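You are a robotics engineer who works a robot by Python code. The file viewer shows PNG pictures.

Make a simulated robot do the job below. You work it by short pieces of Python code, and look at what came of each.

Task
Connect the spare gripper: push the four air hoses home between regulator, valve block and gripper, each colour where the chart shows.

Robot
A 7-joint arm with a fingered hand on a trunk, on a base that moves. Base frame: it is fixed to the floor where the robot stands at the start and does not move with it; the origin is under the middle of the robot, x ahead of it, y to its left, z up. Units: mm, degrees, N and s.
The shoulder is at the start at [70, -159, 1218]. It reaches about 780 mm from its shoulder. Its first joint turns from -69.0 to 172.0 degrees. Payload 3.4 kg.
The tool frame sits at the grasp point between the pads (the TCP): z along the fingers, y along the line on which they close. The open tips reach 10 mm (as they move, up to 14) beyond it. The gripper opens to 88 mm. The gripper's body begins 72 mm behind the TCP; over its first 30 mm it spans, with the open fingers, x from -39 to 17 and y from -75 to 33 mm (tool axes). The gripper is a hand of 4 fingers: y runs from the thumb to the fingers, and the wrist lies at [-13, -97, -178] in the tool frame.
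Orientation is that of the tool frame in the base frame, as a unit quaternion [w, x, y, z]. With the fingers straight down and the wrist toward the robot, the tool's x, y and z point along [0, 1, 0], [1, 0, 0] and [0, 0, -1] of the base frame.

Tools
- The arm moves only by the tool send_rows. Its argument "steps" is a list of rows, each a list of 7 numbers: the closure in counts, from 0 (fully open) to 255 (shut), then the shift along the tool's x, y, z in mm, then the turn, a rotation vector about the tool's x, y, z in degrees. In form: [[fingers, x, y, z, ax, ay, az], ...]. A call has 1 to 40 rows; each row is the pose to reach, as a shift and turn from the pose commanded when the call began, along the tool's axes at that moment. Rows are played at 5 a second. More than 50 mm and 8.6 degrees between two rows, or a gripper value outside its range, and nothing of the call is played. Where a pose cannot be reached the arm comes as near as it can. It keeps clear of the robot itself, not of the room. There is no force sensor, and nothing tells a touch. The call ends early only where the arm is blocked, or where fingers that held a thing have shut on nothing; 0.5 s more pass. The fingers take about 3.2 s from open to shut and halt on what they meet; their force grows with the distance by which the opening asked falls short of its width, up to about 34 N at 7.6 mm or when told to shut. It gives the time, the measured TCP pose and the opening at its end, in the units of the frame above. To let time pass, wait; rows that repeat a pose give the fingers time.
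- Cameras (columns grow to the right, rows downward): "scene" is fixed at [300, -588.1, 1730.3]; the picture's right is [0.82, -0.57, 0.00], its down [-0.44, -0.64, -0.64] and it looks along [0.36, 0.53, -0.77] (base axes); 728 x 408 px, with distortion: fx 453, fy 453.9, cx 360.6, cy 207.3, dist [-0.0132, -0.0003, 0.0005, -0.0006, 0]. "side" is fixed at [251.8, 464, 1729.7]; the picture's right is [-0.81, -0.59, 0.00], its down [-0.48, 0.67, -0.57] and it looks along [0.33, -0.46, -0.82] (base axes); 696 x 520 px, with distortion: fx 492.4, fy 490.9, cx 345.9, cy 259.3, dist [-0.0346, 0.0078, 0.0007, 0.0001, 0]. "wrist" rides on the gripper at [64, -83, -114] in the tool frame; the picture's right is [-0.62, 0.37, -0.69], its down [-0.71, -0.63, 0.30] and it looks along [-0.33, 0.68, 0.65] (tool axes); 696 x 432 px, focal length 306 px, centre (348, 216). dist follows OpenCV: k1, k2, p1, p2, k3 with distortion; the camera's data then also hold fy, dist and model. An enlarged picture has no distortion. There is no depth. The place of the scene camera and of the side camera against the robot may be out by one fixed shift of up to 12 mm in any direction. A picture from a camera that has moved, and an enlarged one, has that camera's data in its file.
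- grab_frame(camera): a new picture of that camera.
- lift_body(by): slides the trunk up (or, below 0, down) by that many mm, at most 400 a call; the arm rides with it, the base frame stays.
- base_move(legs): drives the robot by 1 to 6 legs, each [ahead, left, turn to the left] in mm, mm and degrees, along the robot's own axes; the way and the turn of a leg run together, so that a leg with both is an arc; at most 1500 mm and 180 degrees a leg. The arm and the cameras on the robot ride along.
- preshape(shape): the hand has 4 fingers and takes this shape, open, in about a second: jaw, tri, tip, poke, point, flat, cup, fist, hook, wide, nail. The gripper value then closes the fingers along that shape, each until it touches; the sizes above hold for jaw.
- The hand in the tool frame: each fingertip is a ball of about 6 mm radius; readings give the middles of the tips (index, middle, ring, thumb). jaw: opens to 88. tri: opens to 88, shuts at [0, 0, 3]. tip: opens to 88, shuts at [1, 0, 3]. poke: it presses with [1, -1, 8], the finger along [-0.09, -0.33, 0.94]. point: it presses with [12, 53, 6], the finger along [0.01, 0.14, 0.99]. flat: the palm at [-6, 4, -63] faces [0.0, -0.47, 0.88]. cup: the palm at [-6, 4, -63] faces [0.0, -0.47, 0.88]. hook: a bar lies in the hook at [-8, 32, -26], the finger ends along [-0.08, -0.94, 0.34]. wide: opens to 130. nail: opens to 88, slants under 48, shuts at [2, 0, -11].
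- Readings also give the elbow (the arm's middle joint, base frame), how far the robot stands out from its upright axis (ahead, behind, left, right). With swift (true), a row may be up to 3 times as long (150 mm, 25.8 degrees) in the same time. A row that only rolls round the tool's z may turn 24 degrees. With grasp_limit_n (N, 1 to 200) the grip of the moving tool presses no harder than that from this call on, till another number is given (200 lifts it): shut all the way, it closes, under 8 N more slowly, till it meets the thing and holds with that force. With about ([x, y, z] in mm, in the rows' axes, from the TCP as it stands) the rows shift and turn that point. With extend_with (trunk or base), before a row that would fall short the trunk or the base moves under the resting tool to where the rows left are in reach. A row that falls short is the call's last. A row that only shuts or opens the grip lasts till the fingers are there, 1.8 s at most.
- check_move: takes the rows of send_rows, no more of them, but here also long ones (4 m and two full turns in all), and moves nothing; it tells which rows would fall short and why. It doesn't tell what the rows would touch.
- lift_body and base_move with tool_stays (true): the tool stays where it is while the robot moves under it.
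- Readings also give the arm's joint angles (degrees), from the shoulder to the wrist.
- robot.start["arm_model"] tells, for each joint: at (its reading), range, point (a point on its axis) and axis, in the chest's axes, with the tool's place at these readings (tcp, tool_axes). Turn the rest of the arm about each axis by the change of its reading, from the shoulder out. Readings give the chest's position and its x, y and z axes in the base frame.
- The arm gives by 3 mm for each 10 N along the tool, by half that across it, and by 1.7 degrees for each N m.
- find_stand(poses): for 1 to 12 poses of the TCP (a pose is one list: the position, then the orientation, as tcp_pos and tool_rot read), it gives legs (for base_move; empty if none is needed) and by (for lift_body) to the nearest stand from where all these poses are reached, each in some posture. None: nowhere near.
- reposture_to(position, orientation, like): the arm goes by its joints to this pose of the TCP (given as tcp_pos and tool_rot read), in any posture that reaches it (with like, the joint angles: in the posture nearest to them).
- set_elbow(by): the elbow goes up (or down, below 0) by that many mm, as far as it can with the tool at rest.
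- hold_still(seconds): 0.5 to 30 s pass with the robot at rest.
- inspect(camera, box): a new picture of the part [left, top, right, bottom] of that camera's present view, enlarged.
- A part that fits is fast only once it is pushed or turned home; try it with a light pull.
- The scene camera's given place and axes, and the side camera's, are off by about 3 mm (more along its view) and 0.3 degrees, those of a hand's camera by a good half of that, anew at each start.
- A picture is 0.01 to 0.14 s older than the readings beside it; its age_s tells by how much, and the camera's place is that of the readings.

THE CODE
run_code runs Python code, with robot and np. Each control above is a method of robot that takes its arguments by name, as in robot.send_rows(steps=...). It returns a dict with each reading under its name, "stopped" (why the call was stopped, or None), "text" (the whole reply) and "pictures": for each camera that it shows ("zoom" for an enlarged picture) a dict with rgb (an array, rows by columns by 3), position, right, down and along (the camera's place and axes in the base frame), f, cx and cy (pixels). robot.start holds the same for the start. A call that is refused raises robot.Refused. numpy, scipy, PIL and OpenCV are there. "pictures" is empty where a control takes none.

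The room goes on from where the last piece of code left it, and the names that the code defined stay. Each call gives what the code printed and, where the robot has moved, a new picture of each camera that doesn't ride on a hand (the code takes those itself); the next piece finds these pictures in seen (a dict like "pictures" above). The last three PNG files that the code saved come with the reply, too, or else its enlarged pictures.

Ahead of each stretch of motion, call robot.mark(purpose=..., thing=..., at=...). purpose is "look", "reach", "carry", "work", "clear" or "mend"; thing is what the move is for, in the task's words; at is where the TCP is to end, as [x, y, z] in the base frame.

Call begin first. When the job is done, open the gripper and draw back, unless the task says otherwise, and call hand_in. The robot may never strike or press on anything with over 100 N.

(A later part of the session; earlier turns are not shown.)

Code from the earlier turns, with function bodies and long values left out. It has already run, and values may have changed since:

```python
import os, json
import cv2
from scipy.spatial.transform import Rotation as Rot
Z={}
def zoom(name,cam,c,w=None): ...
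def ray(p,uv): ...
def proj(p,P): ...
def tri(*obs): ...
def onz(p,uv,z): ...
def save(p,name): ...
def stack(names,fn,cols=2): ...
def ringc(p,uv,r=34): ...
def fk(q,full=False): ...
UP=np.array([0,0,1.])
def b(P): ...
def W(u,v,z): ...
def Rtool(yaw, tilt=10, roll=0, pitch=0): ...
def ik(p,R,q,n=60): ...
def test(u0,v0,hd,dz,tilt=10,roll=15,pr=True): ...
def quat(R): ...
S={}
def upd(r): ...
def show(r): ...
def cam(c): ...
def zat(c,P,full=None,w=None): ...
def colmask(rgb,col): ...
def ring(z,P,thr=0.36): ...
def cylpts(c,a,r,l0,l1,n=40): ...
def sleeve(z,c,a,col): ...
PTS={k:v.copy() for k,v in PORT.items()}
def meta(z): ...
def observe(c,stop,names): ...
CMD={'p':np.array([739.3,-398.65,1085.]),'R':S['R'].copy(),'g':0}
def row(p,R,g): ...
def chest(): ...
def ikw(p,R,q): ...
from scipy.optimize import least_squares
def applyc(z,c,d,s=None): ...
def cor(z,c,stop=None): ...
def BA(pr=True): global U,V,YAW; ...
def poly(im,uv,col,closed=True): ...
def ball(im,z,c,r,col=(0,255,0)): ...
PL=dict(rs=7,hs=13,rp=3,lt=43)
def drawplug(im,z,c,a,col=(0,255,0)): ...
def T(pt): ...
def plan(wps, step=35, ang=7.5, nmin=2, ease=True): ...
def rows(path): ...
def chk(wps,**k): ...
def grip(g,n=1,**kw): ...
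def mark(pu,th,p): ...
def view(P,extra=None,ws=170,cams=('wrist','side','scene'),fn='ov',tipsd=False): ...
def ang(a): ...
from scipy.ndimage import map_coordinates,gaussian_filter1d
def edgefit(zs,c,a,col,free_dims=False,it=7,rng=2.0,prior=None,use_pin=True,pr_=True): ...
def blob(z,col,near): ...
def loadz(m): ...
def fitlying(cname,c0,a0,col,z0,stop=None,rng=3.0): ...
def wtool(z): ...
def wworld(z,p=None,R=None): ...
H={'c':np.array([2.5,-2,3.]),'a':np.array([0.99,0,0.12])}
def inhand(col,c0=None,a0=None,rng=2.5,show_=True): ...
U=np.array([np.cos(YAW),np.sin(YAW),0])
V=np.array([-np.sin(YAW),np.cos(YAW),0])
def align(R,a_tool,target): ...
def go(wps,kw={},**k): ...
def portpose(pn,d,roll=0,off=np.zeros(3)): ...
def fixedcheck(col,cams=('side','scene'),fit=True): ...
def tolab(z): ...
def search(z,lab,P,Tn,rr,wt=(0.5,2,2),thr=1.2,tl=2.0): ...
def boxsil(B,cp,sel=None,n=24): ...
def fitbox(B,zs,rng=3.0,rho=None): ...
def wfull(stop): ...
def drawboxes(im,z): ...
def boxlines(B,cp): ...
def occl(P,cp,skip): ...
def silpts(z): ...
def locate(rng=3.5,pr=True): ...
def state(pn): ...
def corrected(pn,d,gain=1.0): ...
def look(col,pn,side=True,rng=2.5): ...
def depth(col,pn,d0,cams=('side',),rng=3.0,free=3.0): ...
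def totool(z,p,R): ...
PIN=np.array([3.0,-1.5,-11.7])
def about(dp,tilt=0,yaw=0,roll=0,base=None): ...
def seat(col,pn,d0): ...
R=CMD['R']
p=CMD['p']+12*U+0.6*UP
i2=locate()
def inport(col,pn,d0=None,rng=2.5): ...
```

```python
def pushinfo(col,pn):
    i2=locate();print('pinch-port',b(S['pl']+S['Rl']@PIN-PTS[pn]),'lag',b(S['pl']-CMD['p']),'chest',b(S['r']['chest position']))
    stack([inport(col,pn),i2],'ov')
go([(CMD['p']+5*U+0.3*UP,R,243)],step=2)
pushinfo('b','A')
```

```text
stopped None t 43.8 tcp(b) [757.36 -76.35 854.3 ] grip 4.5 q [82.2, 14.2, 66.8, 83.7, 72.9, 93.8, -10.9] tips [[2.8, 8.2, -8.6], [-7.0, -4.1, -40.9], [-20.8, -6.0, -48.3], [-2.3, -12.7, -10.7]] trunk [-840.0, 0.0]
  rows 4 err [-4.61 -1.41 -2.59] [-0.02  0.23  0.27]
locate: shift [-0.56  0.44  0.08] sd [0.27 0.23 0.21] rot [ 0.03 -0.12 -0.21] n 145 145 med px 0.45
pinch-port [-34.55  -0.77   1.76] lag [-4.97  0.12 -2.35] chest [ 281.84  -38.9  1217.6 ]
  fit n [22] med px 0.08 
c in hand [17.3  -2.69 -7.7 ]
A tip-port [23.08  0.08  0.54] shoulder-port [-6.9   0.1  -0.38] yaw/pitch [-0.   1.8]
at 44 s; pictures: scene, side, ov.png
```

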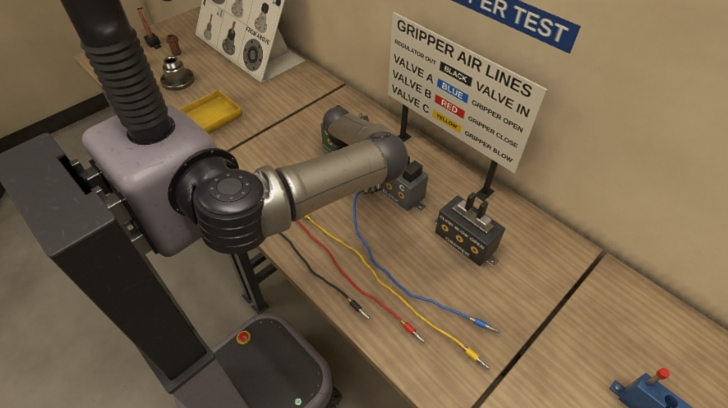

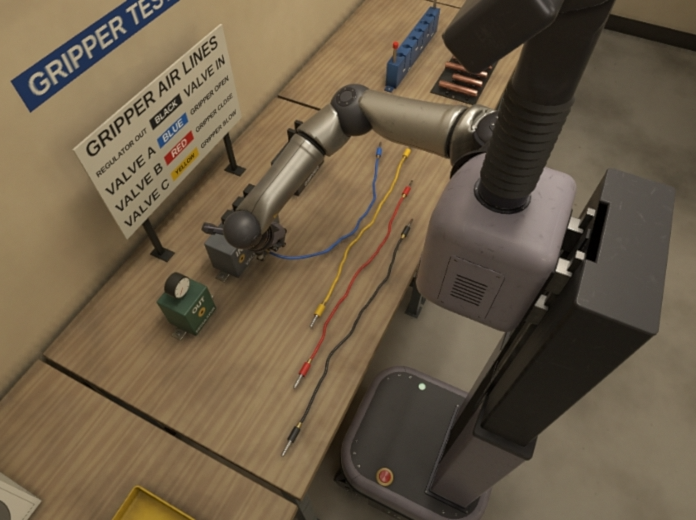

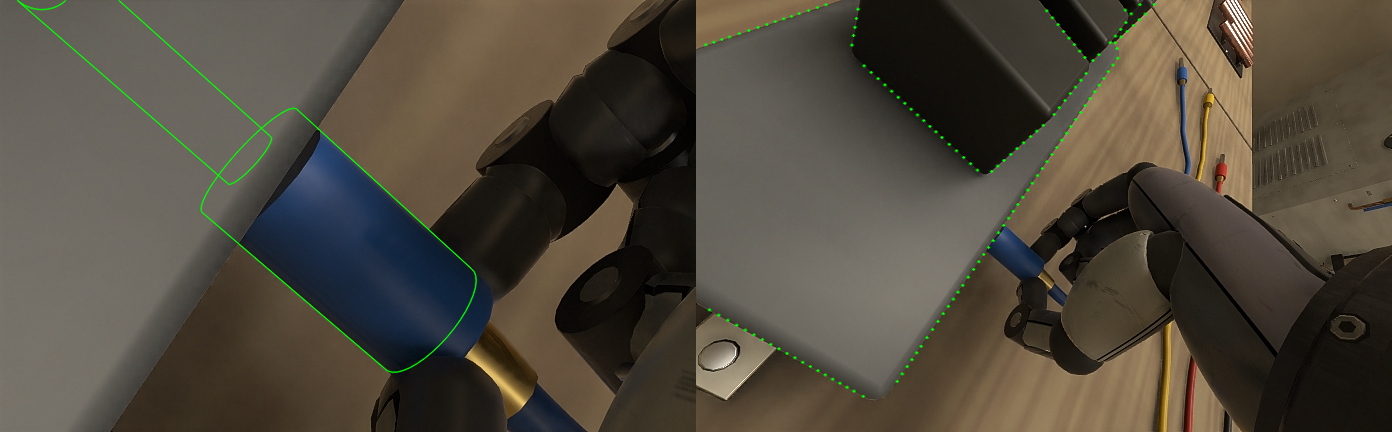

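```python
def inport(col,pn,d0=None,rng=2.0,span=9):
    Rl,pl=S['Rl'],S['pl'];a0=Rl.T@U
    c0=H['c'] if d0 is None else Rl.T@(PTS[pn]-(13+d0)*U-0.6*UP-pl)
    z=wtool(zat('wrist',T(c0-5*a0),w=160));m=colmask(z['rgb'],col).astype(np.float32)
    best=[]
    w=z['position']-c0;w-=(w@a0)*a0;w/=np.linalg.norm(w);s=np.cross(a0,w);th=np.radians(np.linspace(-75,75,31));arc=6.8*(np.outer(np.cos(th),w)+np.outer(np.sin(th),s))
    ts=np.arange(-span,span+.01,0.25)
    def cov(l):
        uv=proj(z,c0+a0*l+arc);return map_coordinates(m,[uv[:,1],uv[:,0]],order=1).mean()
    sc_=[np.mean([cov(t-13+e)-cov(t-13-e) for e in(0.4,0.8,1.5,2.5)]) for t in ts];c0=c0+a0*ts[int(np.argmax(sc_))]
    def prior(c,a):
        c=pl+Rl@c;a=Rl@a;e=b(c+a*((PTS[pn]-c)@U)/(a@U)-PTS[pn]);return [e[1]/0.3,e[2]/0.3,(a@V)*57.3/3,a[2]*57.3/3]
    c,a=edgefit([z],c0,a0,col,rng=rng,prior=prior,use_pin=False);H.update(c=c,a=a);im=z['rgb'].copy();drawplug(im,z,c,a);print('c in hand',c);state(pn);return im
pushinfo('b','A')
```

```text
locate: shift [-0.55  0.45  0.09] sd [0.26 0.23 0.21] rot [ 0.03 -0.11 -0.21] n 145 145 med px 0.45
pinch-port [-34.56  -0.76   1.78] lag [-4.98  0.13 -2.34] chest [ 281.84  -38.9  1217.6 ]
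  fit n [36] med px 0.12 
c in hand [14.3  -2.43 -7.7 ]
A tip-port [20.06  0.25  0.85] shoulder-port [-9.91  0.08 -0.49] yaw/pitch [0.3 2.5]
at 44 s; pictures: ov.png
```

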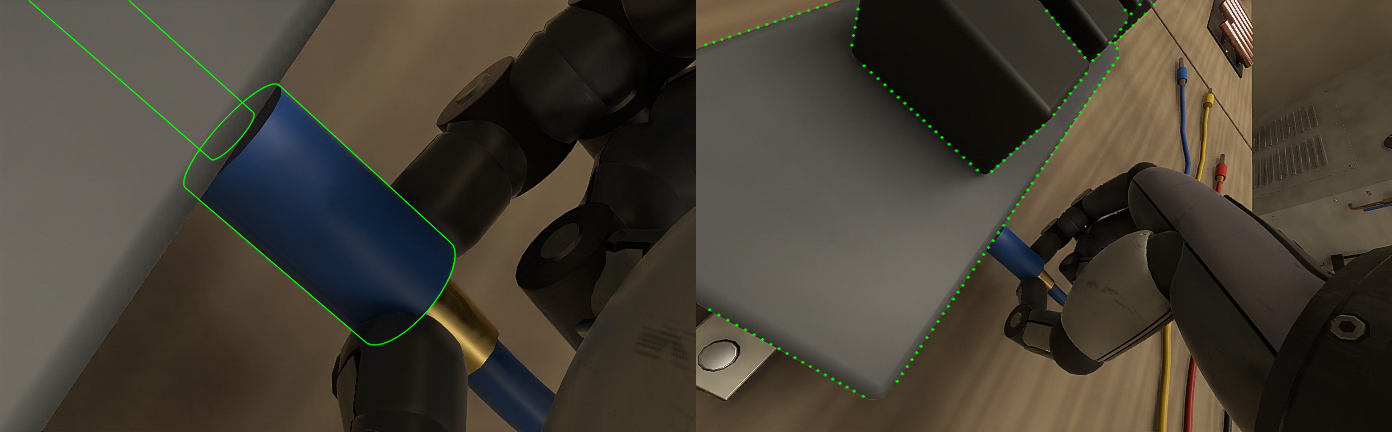

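```python
grip(255,grasp_limit_n=200)
pushinfo('b','A');os.replace('ov.png','ov0.png')
go([(CMD['p']+4*U-0.7*UP,R,255)],step=2)
pushinfo('b','A')
```

```text
stopped None t 44.9 tcp(b) [757.39 -76.15 854.  ] grip 1.6 q [82.2, 14.1, 66.8, 83.6, 72.9, 93.7, -10.9] tips [[3.1, 6.7, -9.7], [-6.8, -3.9, -46.7], [-20.8, -5.0, -53.3], [-0.9, -9.9, -10.6]] trunk [-840.0, 0.0]
  err [-4.57 -1.21 -2.89]
locate: shift [-0.59  0.43  0.07] sd [0.28 0.25 0.23] rot [ 0.04 -0.14 -0.23] n 146 146 med px 0.41
pinch-port [-34.53  -0.58   1.41] lag [-4.94  0.32 -2.71] chest [ 281.12  -38.98 1216.5 ]
  fit n [36] med px 0.11 
c in hand [14.39 -2.26 -8.31]
A tip-port [20.13  0.18  0.66] shoulder-port [-9.85  0.02 -0.38] yaw/pitch [0.3 2. ]
stopped None t 45.9 tcp(b) [760.81 -76.32 854.2 ] grip 0.9 q [82.1, 13.8, 66.8, 82.6, 72.9, 93.5, -11.6] tips [[3.1, 6.7, -9.7], [-7.1, -2.5, -49.8], [-20.7, -2.8, -55.0], [-0.9, -9.9, -10.6]] trunk [-840.0, 0.0]
  rows 4 err [-5.16 -1.37 -1.99] [-0.03  0.11  0.26]
locate: shift [ 0.14  0.78 -0.59] sd [0.25 0.22 0.19] rot [ 0.04 -0.08 -0.21] n 156 156 med px 0.39
pinch-port [-30.55  -0.81   1.12] lag [-4.95  0.08 -2.3 ] chest [ 281.41  -39.03 1216.5 ]
  fit n [22] med px 0.18 
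c in hand [14.31 -2.32 -8.44]
A tip-port [23.98  0.49  1.16] shoulder-port [-5.97 -0.   -0.34] yaw/pitch [1.  2.9]
at 46 s; pictures: scene, side, ov0.png, ov.png
```

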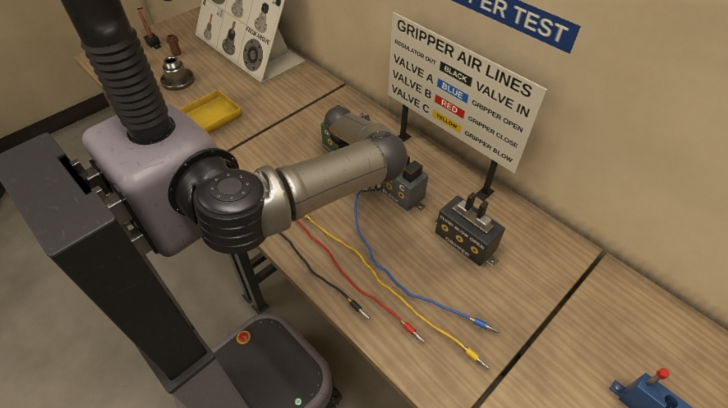

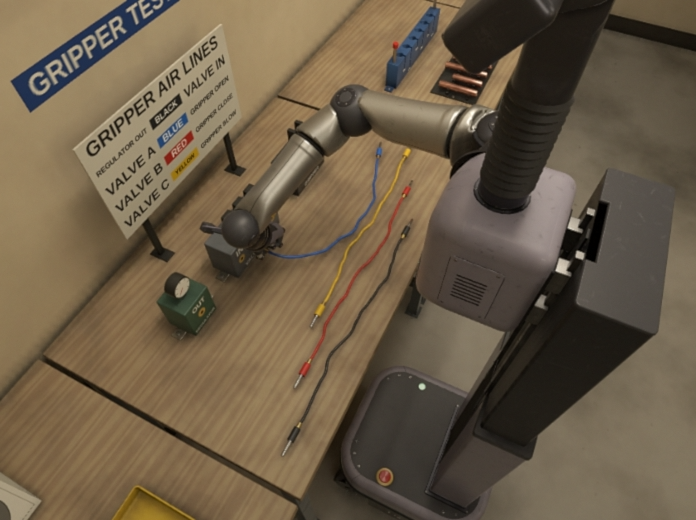

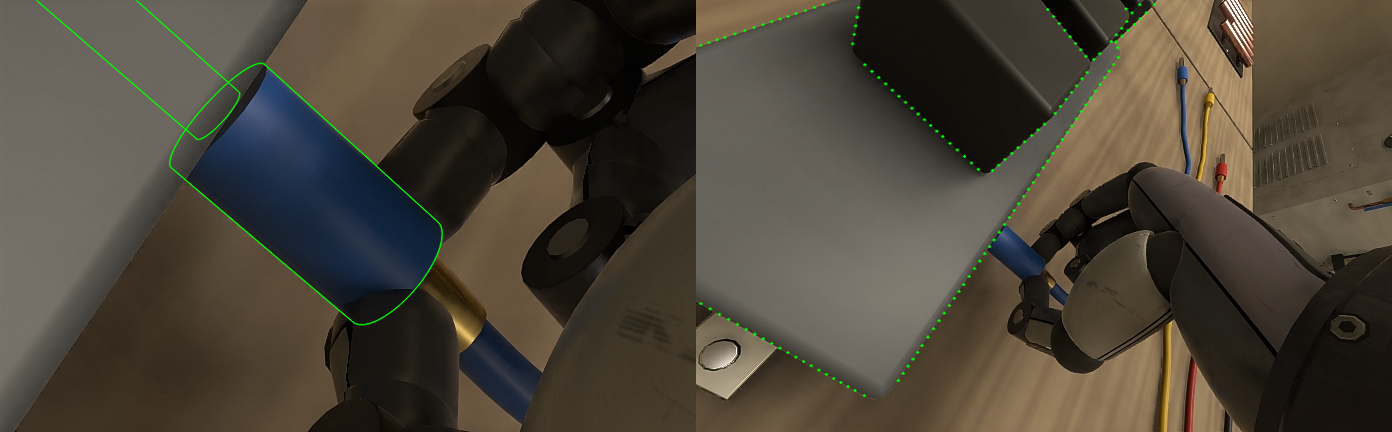

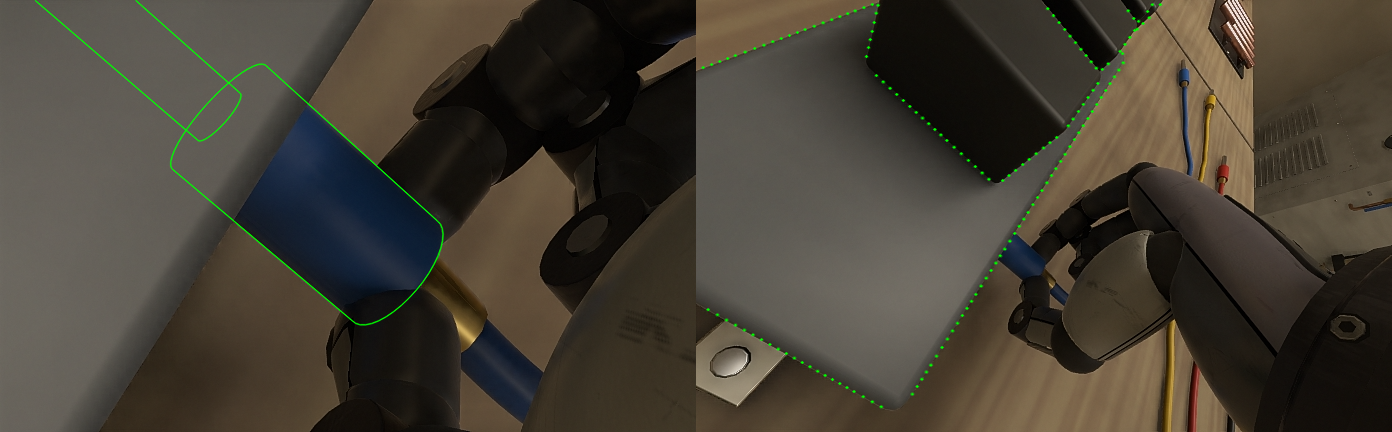

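```python
go([(CMD['p']+8.5*U,R,255)],step=3)
pushinfo('b','A');os.replace('ov.png','ov0.png');seat('b','A',0)
```

```text
stopped None t 46.8 tcp(b) [767.49 -76.42 854.5 ] grip 0.9 q [82.0, 13.1, 66.8, 80.4, 73.0, 93.1, -13.0] tips [[3.1, 6.7, -9.7], [-7.1, -2.5, -49.8], [-20.7, -2.8, -55.0], [-0.9, -9.9, -10.6]] trunk [-840.0, 0.0]
  rows 4 err [-6.98 -1.47 -1.69] [0.12 0.33 0.16]
locate: shift [-0.18  1.08 -1.01] sd [0.35 0.2  0.18] rot [ 0.01 -0.19 -0.2 ] n 155 155 med px 0.39
pinch-port [-24.37  -0.48   0.9 ] lag [-7.3   0.43 -2.52] chest [ 280.56  -39.3  1216.5 ]
  fit n [12] med px 0.21 
c in hand [14.31 -2.24 -8.83]
A tip-port [30.09  0.46  1.9 ] shoulder-port [ 0.16  0.12 -0.03] yaw/pitch [0.6 3.7]
locate: shift [-0.19  1.07 -1.  ] sd [0.35 0.2  0.18] rot [ 0.01 -0.19 -0.2 ] n 155 155 med px 0.39
pinch-port [-24.37  -0.48   0.9 ]
at 47 s; pictures: scene, side, ov0.png, ov.png
```

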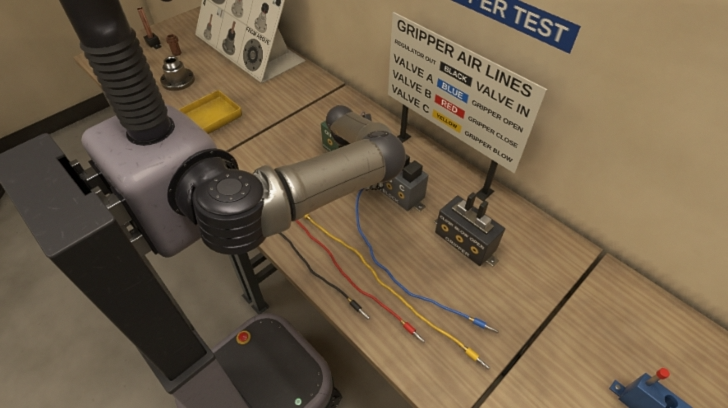

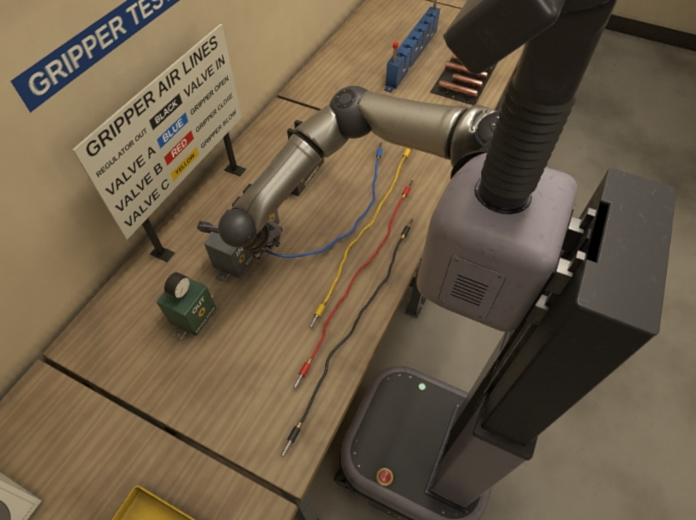

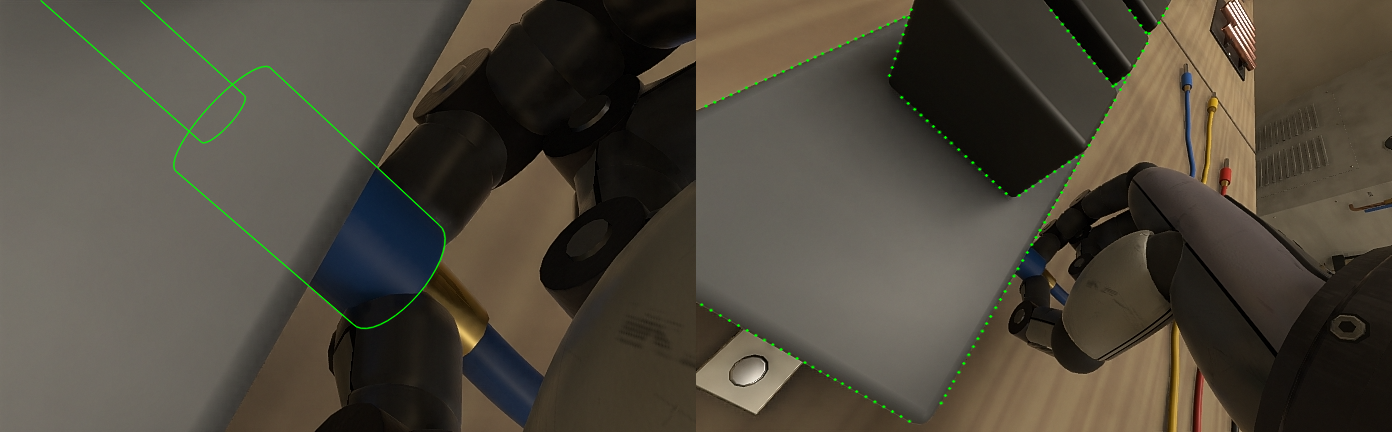

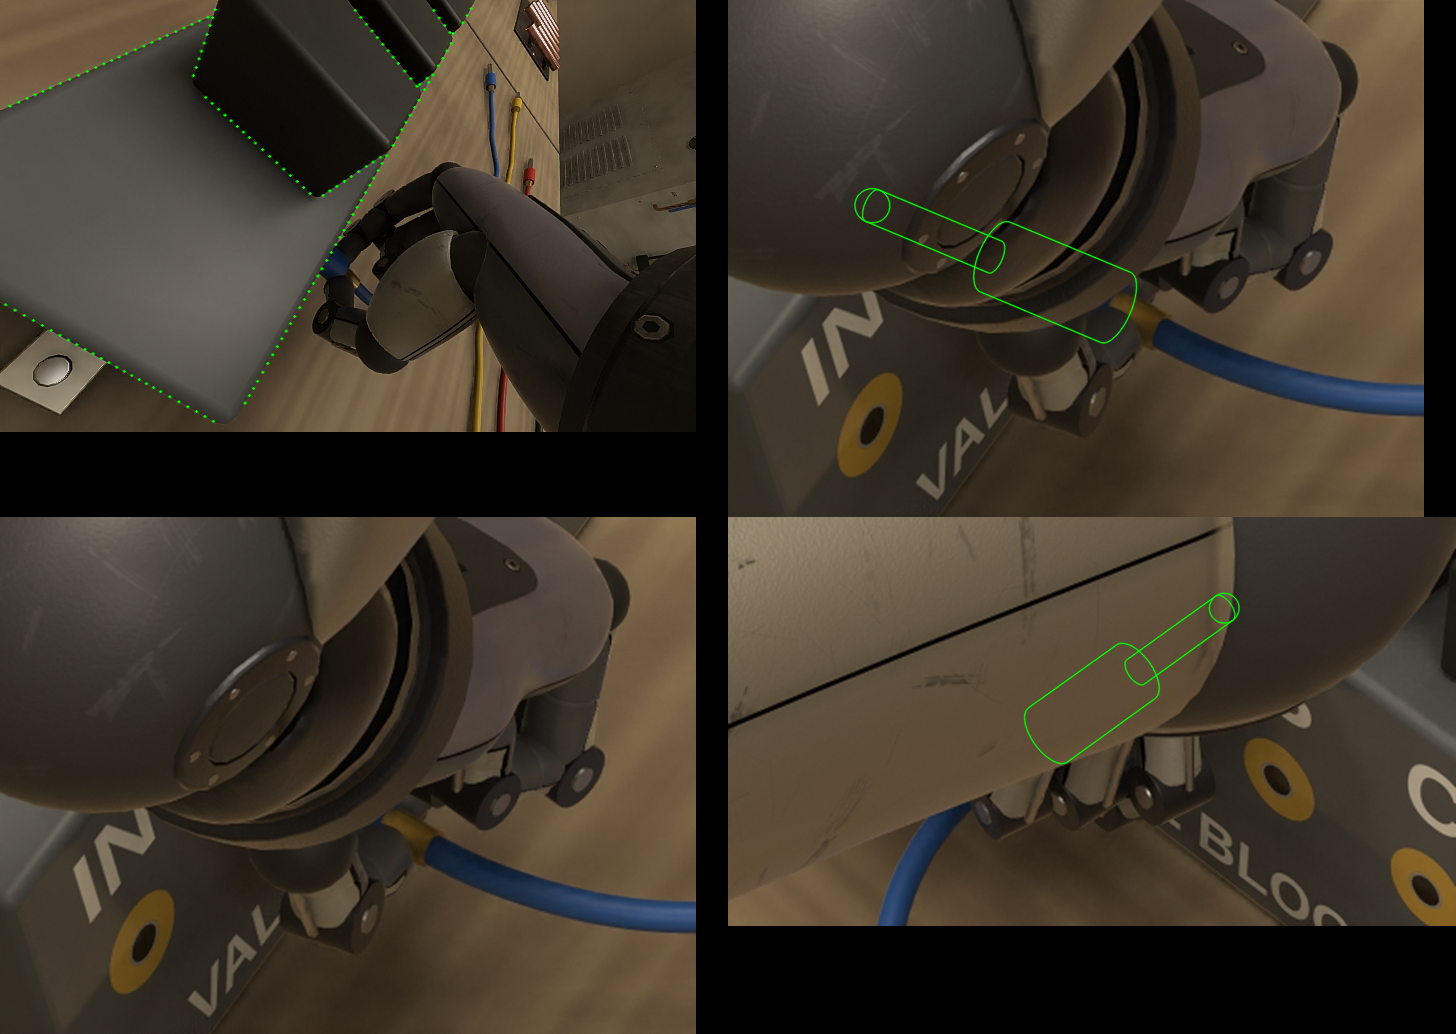

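```python
p=CMD['p']-11*U;mark('work','blue hose',p)
go([(p,R,255)],step=3,kw=dict(grasp_limit_n=5))
pushinfo('b','A')
ims=[]
for cn in('scene','side'):
    c,a,im,z,zc=fitlying(cn,PTS['bR']+10*V,W(0.3,-1,0),'b',PTS['bL'][2]);ims.append(im)
stack(ims,'ly')
```

```text
stopped None t 48.4 tcp(b) [763.72 -75.28 855.2 ] grip 2.4 q [82.3, 13.8, 66.7, 82.6, 72.9, 93.4, -11.6] tips [[2.6, 7.1, -8.5], [-7.2, -1.8, -49.0], [-20.7, -2.8, -55.0], [0.0, -11.7, -10.8]] trunk [-840.0, 0.0]
  rows 5 err [ 0.25 -0.34 -0.99] [ 0.08 -0.01  0.15]
locate: shift [-0.34  0.74 -0.56] sd [0.22 0.2  0.17] rot [ 0.03 -0.04 -0.09] n 163 163 med px 0.42
pinch-port [-27.96  -0.91   1.39] lag [ 0.15 -0.   -2.03] chest [ 283.37  -40.07 1217.9 ]
  fit n [15] med px 0.19 
c in hand [17.9  -2.81 -7.87]
A tip-port [30.18  0.61  1.91] shoulder-port [ 0.24  0.21 -0.04] yaw/pitch [0.8 3.7]
  fit n [79] med px 0.15 
scene [ 675.69 -501.4   826.38] [-73.2   0. ]
  fit n [77] med px 0.33 
side [ 675.43 -501.84  826.38] [-72.7   0. ]
at 48 s; pictures: scene, side, ov.png, ly.png
```

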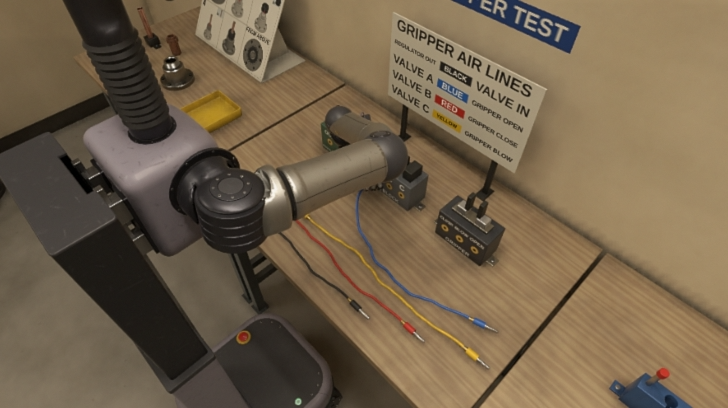

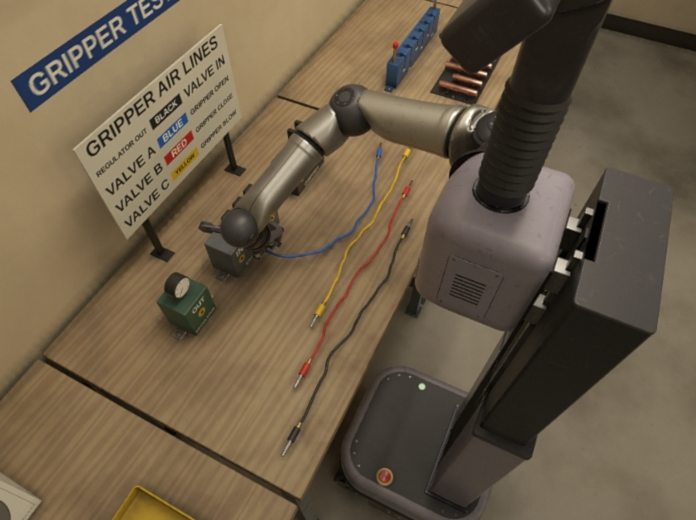

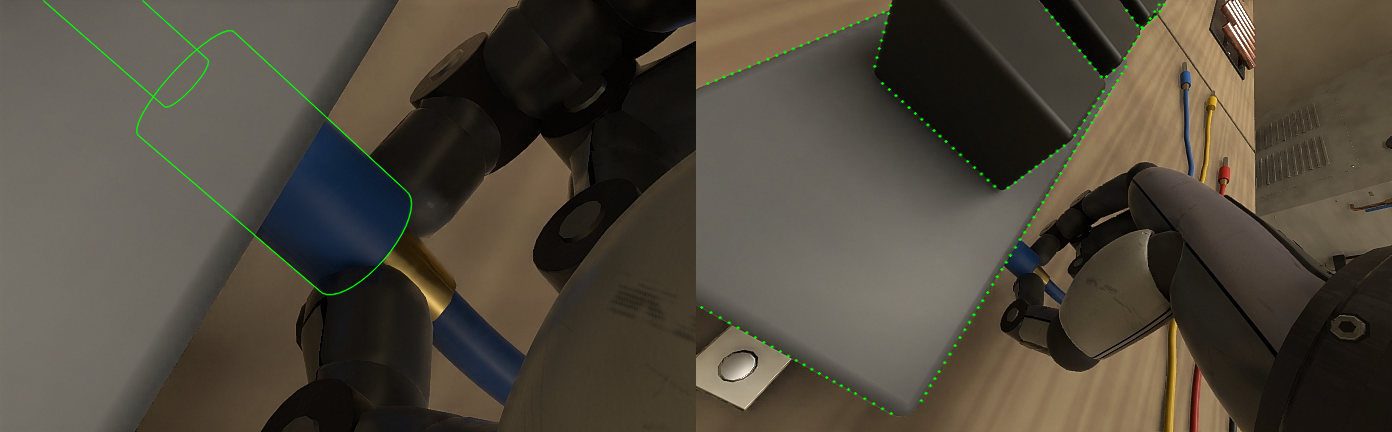

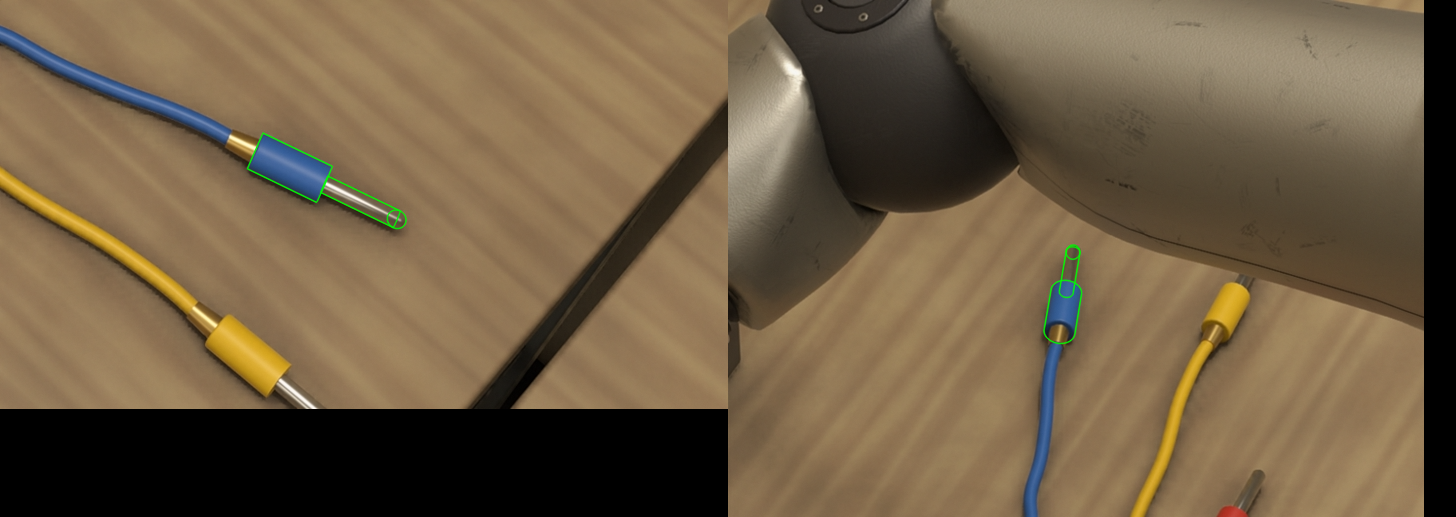

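```python
def hd(yaw):return W(np.cos(np.radians(yaw)),np.sin(np.radians(yaw)),0)
def graspose(c,yaw,h=0):
    R=Rtool(yaw,0,0);p=c-R@np.array([5.5,-1.0,0]);p[2]=815.5+h;return p,R
cg=W(675.6,-501.6,826.4);pg,Rg=graspose(cg,-73,18)
p0=CMD['p'].copy();R0c=CMD['R'].copy()
wps=[(p0+22*UP-8*U,R0c,185),(W(715,-190,915),Rtool(-20,3,2),178),(W(680,-440,890),Rtool(-62,0,0),178),(pg,Rg,178)]
CMD['g']=200;t=chk(wps,step=35);CMD['g']=255
print('gripper fingers',b(tri((cor(Z['sc_gr'],'scene'),(460,43)),(cor(Z['si_gr'],'side'),(346,29)))[0]),b(onz(cor(Z['si_gr'],'side'),(304,81),981)))
if 'every row' in t:
    mark('clear','blue hose',p0+22*UP);grip(200)
    mark('reach','blue hose',pg);go(wps,step=35)
    im=inhand('b',[5.5,-1,6],[1,0,0],rng=3.5)
    z=cor(zat('side',PTS['A'],w=60),'side');im2=z['rgb'].copy();drawplug(im2,z,PTS['A']-13*U,U);stack([im,im2,z['rgb']],'ov')
```

```text
16 rows: every row is in reach
gripper fingers [ 828.08 -361.47  980.82] [ 826.79 -327.06  981.  ]
stopped None t 49.8 tcp(b) [763.69 -76.09 854.2 ] grip 20.0 q [82.2, 13.7, 66.7, 82.3, 72.9, 93.3, -11.6] tips [[2.4, 15.9, -10.1], [-7.3, -3.0, -40.5], [-20.9, -6.2, -47.1], [0.9, -17.1, -10.7]] trunk [-840.0, 0.0]
  err [ 0.22 -1.14 -1.99]
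stopped None t 53.6 tcp(b) [ 672.18 -497.07  829.3 ] grip 25.7 q [79.9, 57.5, 59.3, 58.8, 96.3, 89.4, -16.0] tips [[2.1, 18.5, -10.6], [-7.3, -3.0, -40.5], [-20.9, -6.2, -47.1], [2.4, -19.4, -10.6]] trunk [-840.0, 0.0]
  rows 16 err [-0.86 -0.44 -4.2 ] [0.49 0.03 0.03]
  fit n [69] med px 0.63 
in hand c [4.8  0.38 4.2 ] yaw/pitch [4.2 5.8] tip [47.47  3.48  8.51] | world [ 673.22 -501.73  825.06] [-77.1  -6.2]
   tip along -2.8 off [  0.13  18.33 -14.52]
   tip along -16.7 off [  4.5   -2.17 -43.03]
   tip along -5.3 off [  2.85 -19.39 -14.27]
at 54 s; pictures: scene, side, ov.png
```

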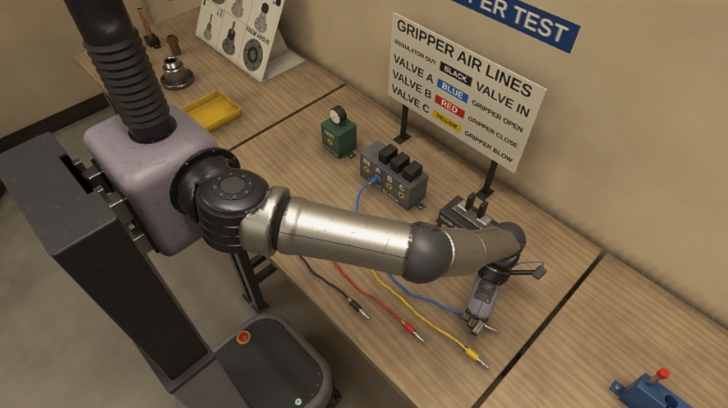

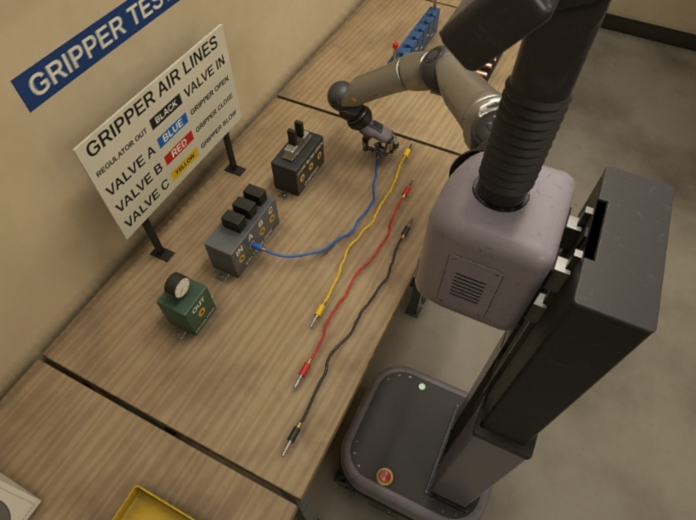

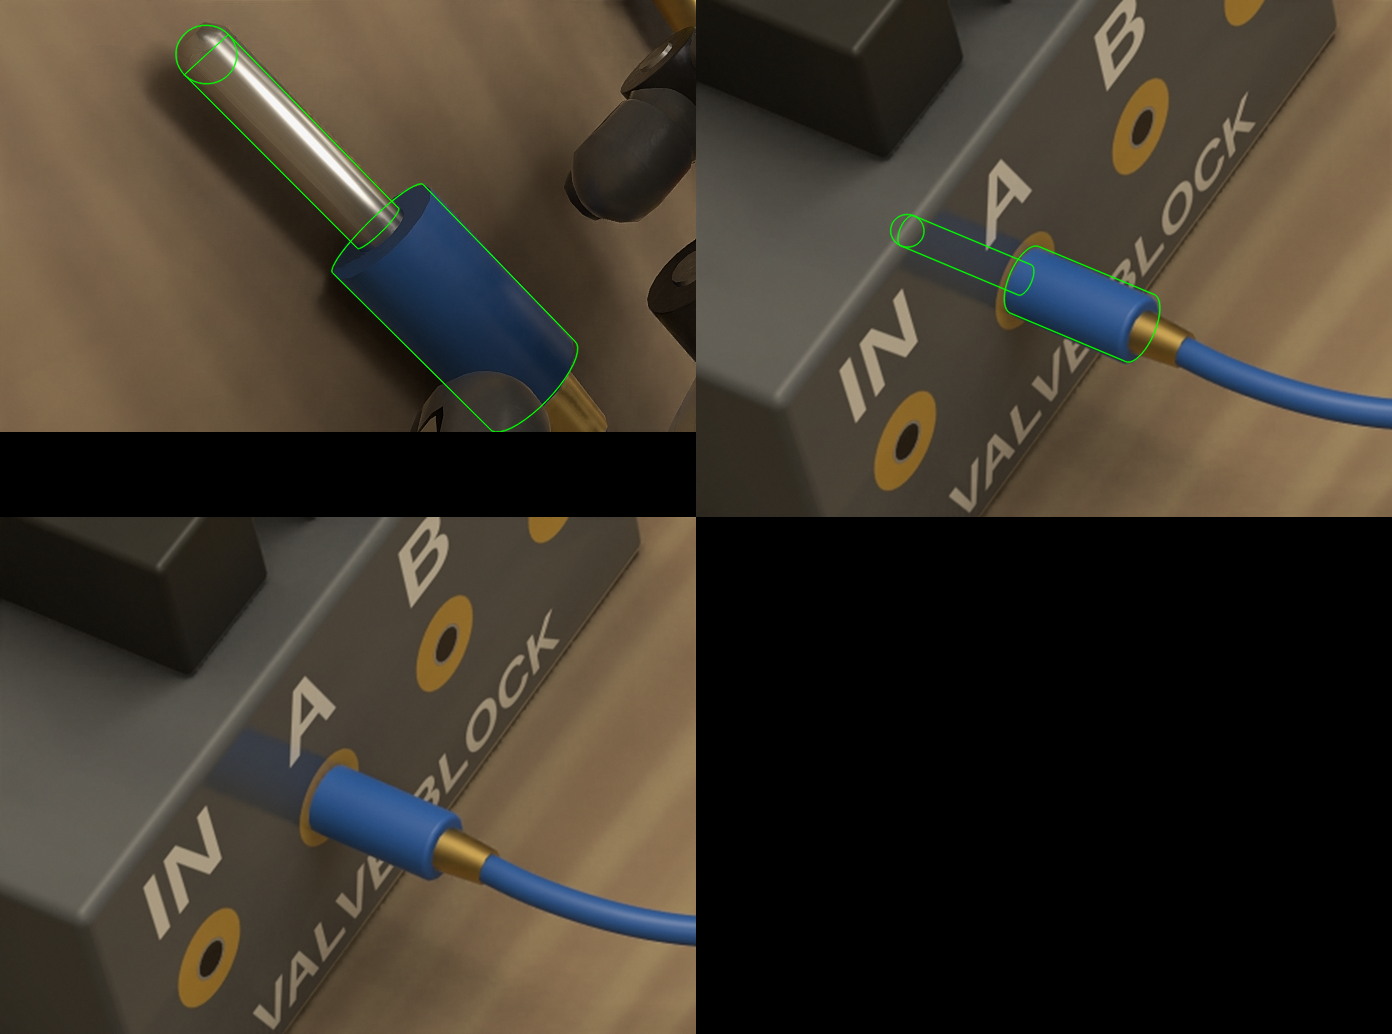

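```python
def score(z,lab,c,a):
    w=z['position']-c;w=w-(w@a)*a;D=np.linalg.norm(w);w/=D;s=np.cross(a,w);P=[];Tn=[];rs,hs,rp,lt=PL['rs'],PL['hs'],PL['rp'],PL['lt']
    for r,ls in((rs,np.linspace(-hs+1.5,hs-1.5,10)),(rp,np.linspace(hs+5,lt-4,10))):
        for sg in(1,-1):
            for l in ls:P.append(c+a*l+r*(w*r/D+sg*s*np.sqrt(1-(r/D)**2)));Tn.append(a)
    for l,r,ths in((hs,rs,np.r_[np.linspace(-70,70,15),-110,-120,-130,-140,110,120,130,140]),(-hs,rs,np.linspace(-70,70,12)),(hs,rp,np.linspace(-60,60,6))):
        for t in np.radians(ths):P.append(c+a*l+r*(w*np.cos(t)+s*np.sin(t)));Tn.append(-w*np.sin(t)+s*np.cos(t))
    P=np.array(P);ok,q,n=search(z,lab,P,np.array(Tn),0.6,wt=(1,2,2),thr=0.9);d=np.abs(((proj(z,P)-q)*n).sum(1))
    return float((np.exp(-(d/1.2)**2)*ok).sum())
def inhand(col,c0=None,a0=None,rng=2.5,show_=False,level=False,lat=(0,)):
    c0=H['c'] if c0 is None else np.array(c0,float);a0=H['a'] if a0 is None else np.array(a0,float);a0=a0/np.linalg.norm(a0)
    z=wtool(zat('wrist',T(c0+15*a0),w=175));Z['hand']=z;lab=tolab(z);up=S['R'].T@UP
    pri=(lambda c,a:[(a@up)*57.3/0.15]) if level else None
    res=[]
    def tryit(c,a,r):
        c,a=edgefit([z],c,a,col,rng=r,pr_=False,prior=pri,it=6);res.append((score(z,lab,c,a),c,a))
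    w=z['position']-c0;w=w-(w@a0)*a0;w/=np.linalg.norm(w);s=np.cross(a0,w)
    for l in lat:tryit(c0,a0+s*np.radians(l),rng)
    _,c,a=max(res,key=lambda r:r[0])
    for d in((0,) if level else(-7,-3.5,0,3.5,7)):tryit(c,a+w*np.radians(d),0.7)
    sc_,c,a=max(res,key=lambda r:r[0])
    im=z['rgb'].copy();drawplug(im,z,c,a);th=np.radians(np.linspace(-90,90,30));w=z['position']-c;w=w-(w@a)*a;w/=np.linalg.norm(w)
    poly(im,proj(z,c+a*PL['hs']+PL['rs']*(np.outer(np.cos(th),w)+np.outer(np.sin(th),np.cross(a,w)))),(0,255,0),False);H.update(c=c,a=a)
    print('  scores',[(round(r[0]),round(float(np.degrees(r[2]@w)),1)) for r in res])
    print('in hand c',c,'yaw/pitch',np.round(np.degrees([np.arctan2(a[1],a[0]),np.arcsin(a[2])]),1),'| world',b(T(c)),ang(S['R']@a))
    return im
im=inhand('b',[5,0,3],[1,0,0],level=True);save(im,'ov')
```

```text
scores [(50, -0.0), (50, -0.0)]
in hand c [4.62 0.53 4.38] yaw/pitch [-0.3 -0.5] | world [ 673.02 -501.61  824.88] [-72.7  -0. ]
at 54 s; pictures: ov.png
```

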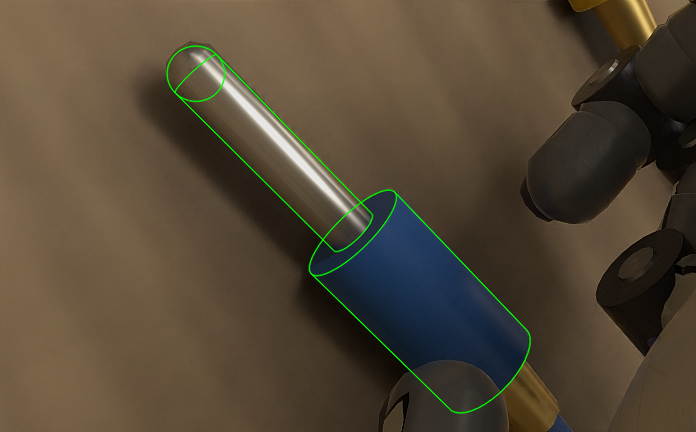

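```python
PL.update(rs=6.97,hs=13.0,rp=3.13,lt=42.9)
def edgefit(zs,c,a,col,free_dims=False,it=7,rng=2.0,prior=None,use_pin=True,pr_=True):
    labs=[tolab(z) for z in zs]
    a=a/np.linalg.norm(a);e1=np.cross(UP,a);e1/=np.linalg.norm(e1);e2=np.cross(a,e1);c0=c.copy();a0=a.copy()
    cm=[cv2.dilate(colmask(z['rgb'],col).astype(np.uint8),np.ones((9,9))) for z in zs]
    def model(x,z):
        c=c0+x[:3];a=a0+e1*x[3]/57.3+e2*x[4]/57.3;a=a/np.linalg.norm(a);rs,hs,rp,lt=PL['rs']+x[5],PL['hs'],PL['rp']+x[6],PL['lt']
        w=z['position']-c;w=w-(w@a)*a;wl=(z['position']-c0)@a0;D=np.linalg.norm(w);w/=D;s=np.cross(a,w);P=[];Tn=[];K=[]
        def add(p,t,k):P.append(p);Tn.append(np.broadcast_to(t,p.shape));K.append(np.broadcast_to(k,len(p)))
        for r,ls,k in((rs,np.linspace(-hs+1.5,hs-1.5,12),0),(rp,np.linspace(hs+5,lt-4,12),1)):
            for sg in(1,-1):add(c+np.outer(ls,a)+r*(w*r/D+sg*s*np.sqrt(1-(r/D)**2)),a,k)
        for sg in(1,-1):
            vis=wl*sg>12.5;t=np.radians(np.r_[np.linspace(-70,70,9),[-110,-125,-140,110,125,140]] if vis else np.linspace(-70,70,9))
            add(c+a*sg*hs+rs*(np.outer(np.cos(t),w)+np.outer(np.sin(t),s)),np.outer(-np.sin(t),w)+np.outer(np.cos(t),s),np.where(vis&(abs(t)<1.5),2,0))
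        vd=z['position']-(c+a*lt);vd/=np.linalg.norm(vd);f=a-(a@vd)*vd;f/=np.linalg.norm(f);t=np.radians(np.linspace(-55,55,9))
        add(c+a*(lt-rp)+rp*(np.outer(np.cos(t),f)+np.outer(np.sin(t),s)),np.outer(-np.sin(t),f)+np.outer(np.cos(t),s),3)
        return np.vstack(P),np.vstack(Tn),np.concatenate(K),c,a
    x=np.zeros(7)
    for k in range(it):
        M=[];rr=max(rng*0.62**k,0.5)
        for z,lab,m in zip(zs,labs,cm):
            P,Tn,K,c,a=model(x,z);Hh,Wd=lab.shape[:2];ok=np.zeros(len(P),bool);q=np.zeros((len(P),2));n=q.copy()
            for kk,r_,wt,thr in((0,rr,(0.3,1,1) if col!='k' else(1,2,2),2.0),(1,0.5,(1,2,2),0.9),(2,max(rr,0.8),(1,2,2),0.9),(3,0.9,(1,2,2),0.9)):
                i=K==kk;ok[i],q[i],n[i]=search(z,lab,P[i],Tn[i],r_,wt,thr,tl=3)
            ok&=(K%2==1)|(m[np.clip(q[:,1],0,Hh-1).astype(int),np.clip(q[:,0],0,Wd-1).astype(int)]>0)
            if not use_pin or rr>0.75:ok&=(K%2==0)
            M.append((ok,q,n,np.array([1,0.7,0.8,0.6])[K]))
        def res(x):
            r=[]
            for z,(ok,q,n,wk) in zip(zs,M):
                mo=model(x,z);e=(((proj(z,mo[0])-q)*n).sum(1))[ok];fs=0.7 if k<3 else 0.5
                r+=list(np.sign(e)*fs*np.sqrt(2*(np.sqrt(1+(e/fs)**2)-1))*wk[ok])
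            r+=list(x[:3]/5)+list(x[3:5]/10)+list(x[5:]/0.05)
            if prior is not None:r+=list(prior(*mo[3:]))
            return np.array(r)
        sol=least_squares(res,x,max_nfev=25,xtol=1e-4,ftol=1e-4);x=sol.x
    c,a=model(x,zs[0])[3:]
    if pr_:print('  fit n',[int(m[0].sum()) for m in M],'med px',np.median(np.abs(sol.fun)).round(2),x[5:])
    return c,a
im=inhand('b',[5,0,3],[1,0,0],level=True);im2=inhand('b');stack([im,im2],'ov')
```

```text
scores [(54, 0.0), (48, 0.1)]
in hand c [4.81 0.26 4.  ] yaw/pitch [-0.1 -0.5] | world [ 673.33 -501.71  825.26] [-72.8   0. ]
  scores [(55, -0.0), (34, -7.0), (48, -0.2), (48, -0.1), (48, -0.1), (36, 6.7)]
in hand c [4.8  0.29 4.03] yaw/pitch [-0.2 -0.6] | world [ 673.31 -501.71  825.23] [-72.8   0.1]
at 54 s; pictures: ov.png
```

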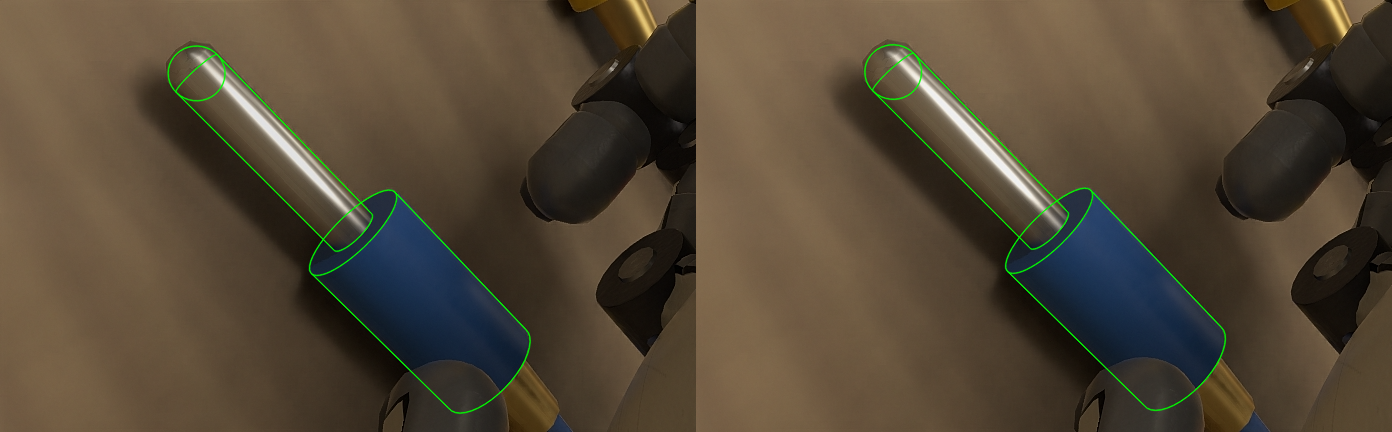

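```python
NAME=dict(b='blue hose',y='yellow hose',r='red hose',k='black hose')
def pick(col):
    c=H['c'];d=S['R']@np.array([c[0]-5.3,0.6*(c[1]+0.8),c[2]+12.3]);dy=np.degrees(np.arctan2(H['a'][1],H['a'][0]))
    R=CMD['R']@Rot.from_euler('z',dy if abs(dy)>1.5 else 0,degrees=True).as_matrix();p=CMD['p']+d
    mark('reach',NAME[col],p);go([(p,R,CMD['g'])],step=8)
    r=grip(255,grasp_limit_n=5);im=inhand(col,[5.3,-0.8,-12],[1,0,0]);save(im,'pk');return 9.5<r['grip_width']<14
def expect(yaw,pitch):
    a=np.array([1,np.tan(np.radians(yaw)),np.tan(np.radians(pitch))]);H['a']=a/np.linalg.norm(a);H['c']=np.array([H['c'][0],-1,-11.6])
if pick('b'):
    expect(4,-4);p,R=portpose('OPEN',21,-2,2.5*UP);p0=CMD['p'].copy()
    wps=[(p0+16*UP,CMD['R'],255),(W(690,-440,850),Rtool(-35,0,0),255),(p,R,255)]
    if 'every row' in chk(wps,step=13,ang=8):
        mark('carry','blue hose',p);go(wps,step=13,ang=8);save(cam('wrist'),'w1')
```

```text
stopped None t 55.2 tcp(b) [ 672.72 -497.46  814.4 ] grip 26.4 q [77.3, 55.6, 59.2, 55.8, 97.2, 87.5, -16.8] tips [[2.1, 18.5, -10.6], [-7.3, -3.0, -40.5], [-20.9, -6.2, -47.1], [1.3, -19.3, -10.9]] trunk [-840.0, 0.0]
  rows 4 err [ 0.46 -1.26 -2.78] [0.32 0.02 0.19]
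stopped None t 56.9 tcp(b) [ 671.63 -497.28  814.3 ] grip 10.3 q [77.3, 55.6, 59.2, 55.9, 97.2, 87.5, -16.7] tips [[2.9, 8.8, -11.7], [-7.1, -2.0, -45.1], [-21.2, -5.9, -51.6], [2.1, -12.1, -11.4]] trunk [-840.0, 0.0]
  err [-0.62 -1.08 -2.88]
  scores [(41, 0.0), (28, -8.3), (41, 0.0), (41, 0.0), (41, 0.1), (41, 0.1)]
in hand c [  5.64  -0.69 -11.55] yaw/pitch [-1.7 -0.6] | world [ 673.96 -502.53  825.82] [-71.1   0.3]
12 rows: every row is in reach
stopped None t 59.9 tcp(b) [ 724.55 -392.76  853.1 ] grip 9.3 q [93.8, 57.6, 49.1, 98.0, 58.5, 82.0, -42.8] tips [[2.9, 8.8, -11.7], [-7.4, -1.6, -47.9], [-21.1, -4.0, -53.4], [2.1, -12.1, -11.4]] trunk [-840.0, 0.0]
  rows 12 err [ 1.38 -1.35 -3.03] [ 0.26 -0.11  0.16]
at 60 s; pictures: scene, side, pk.png, w1.png
```

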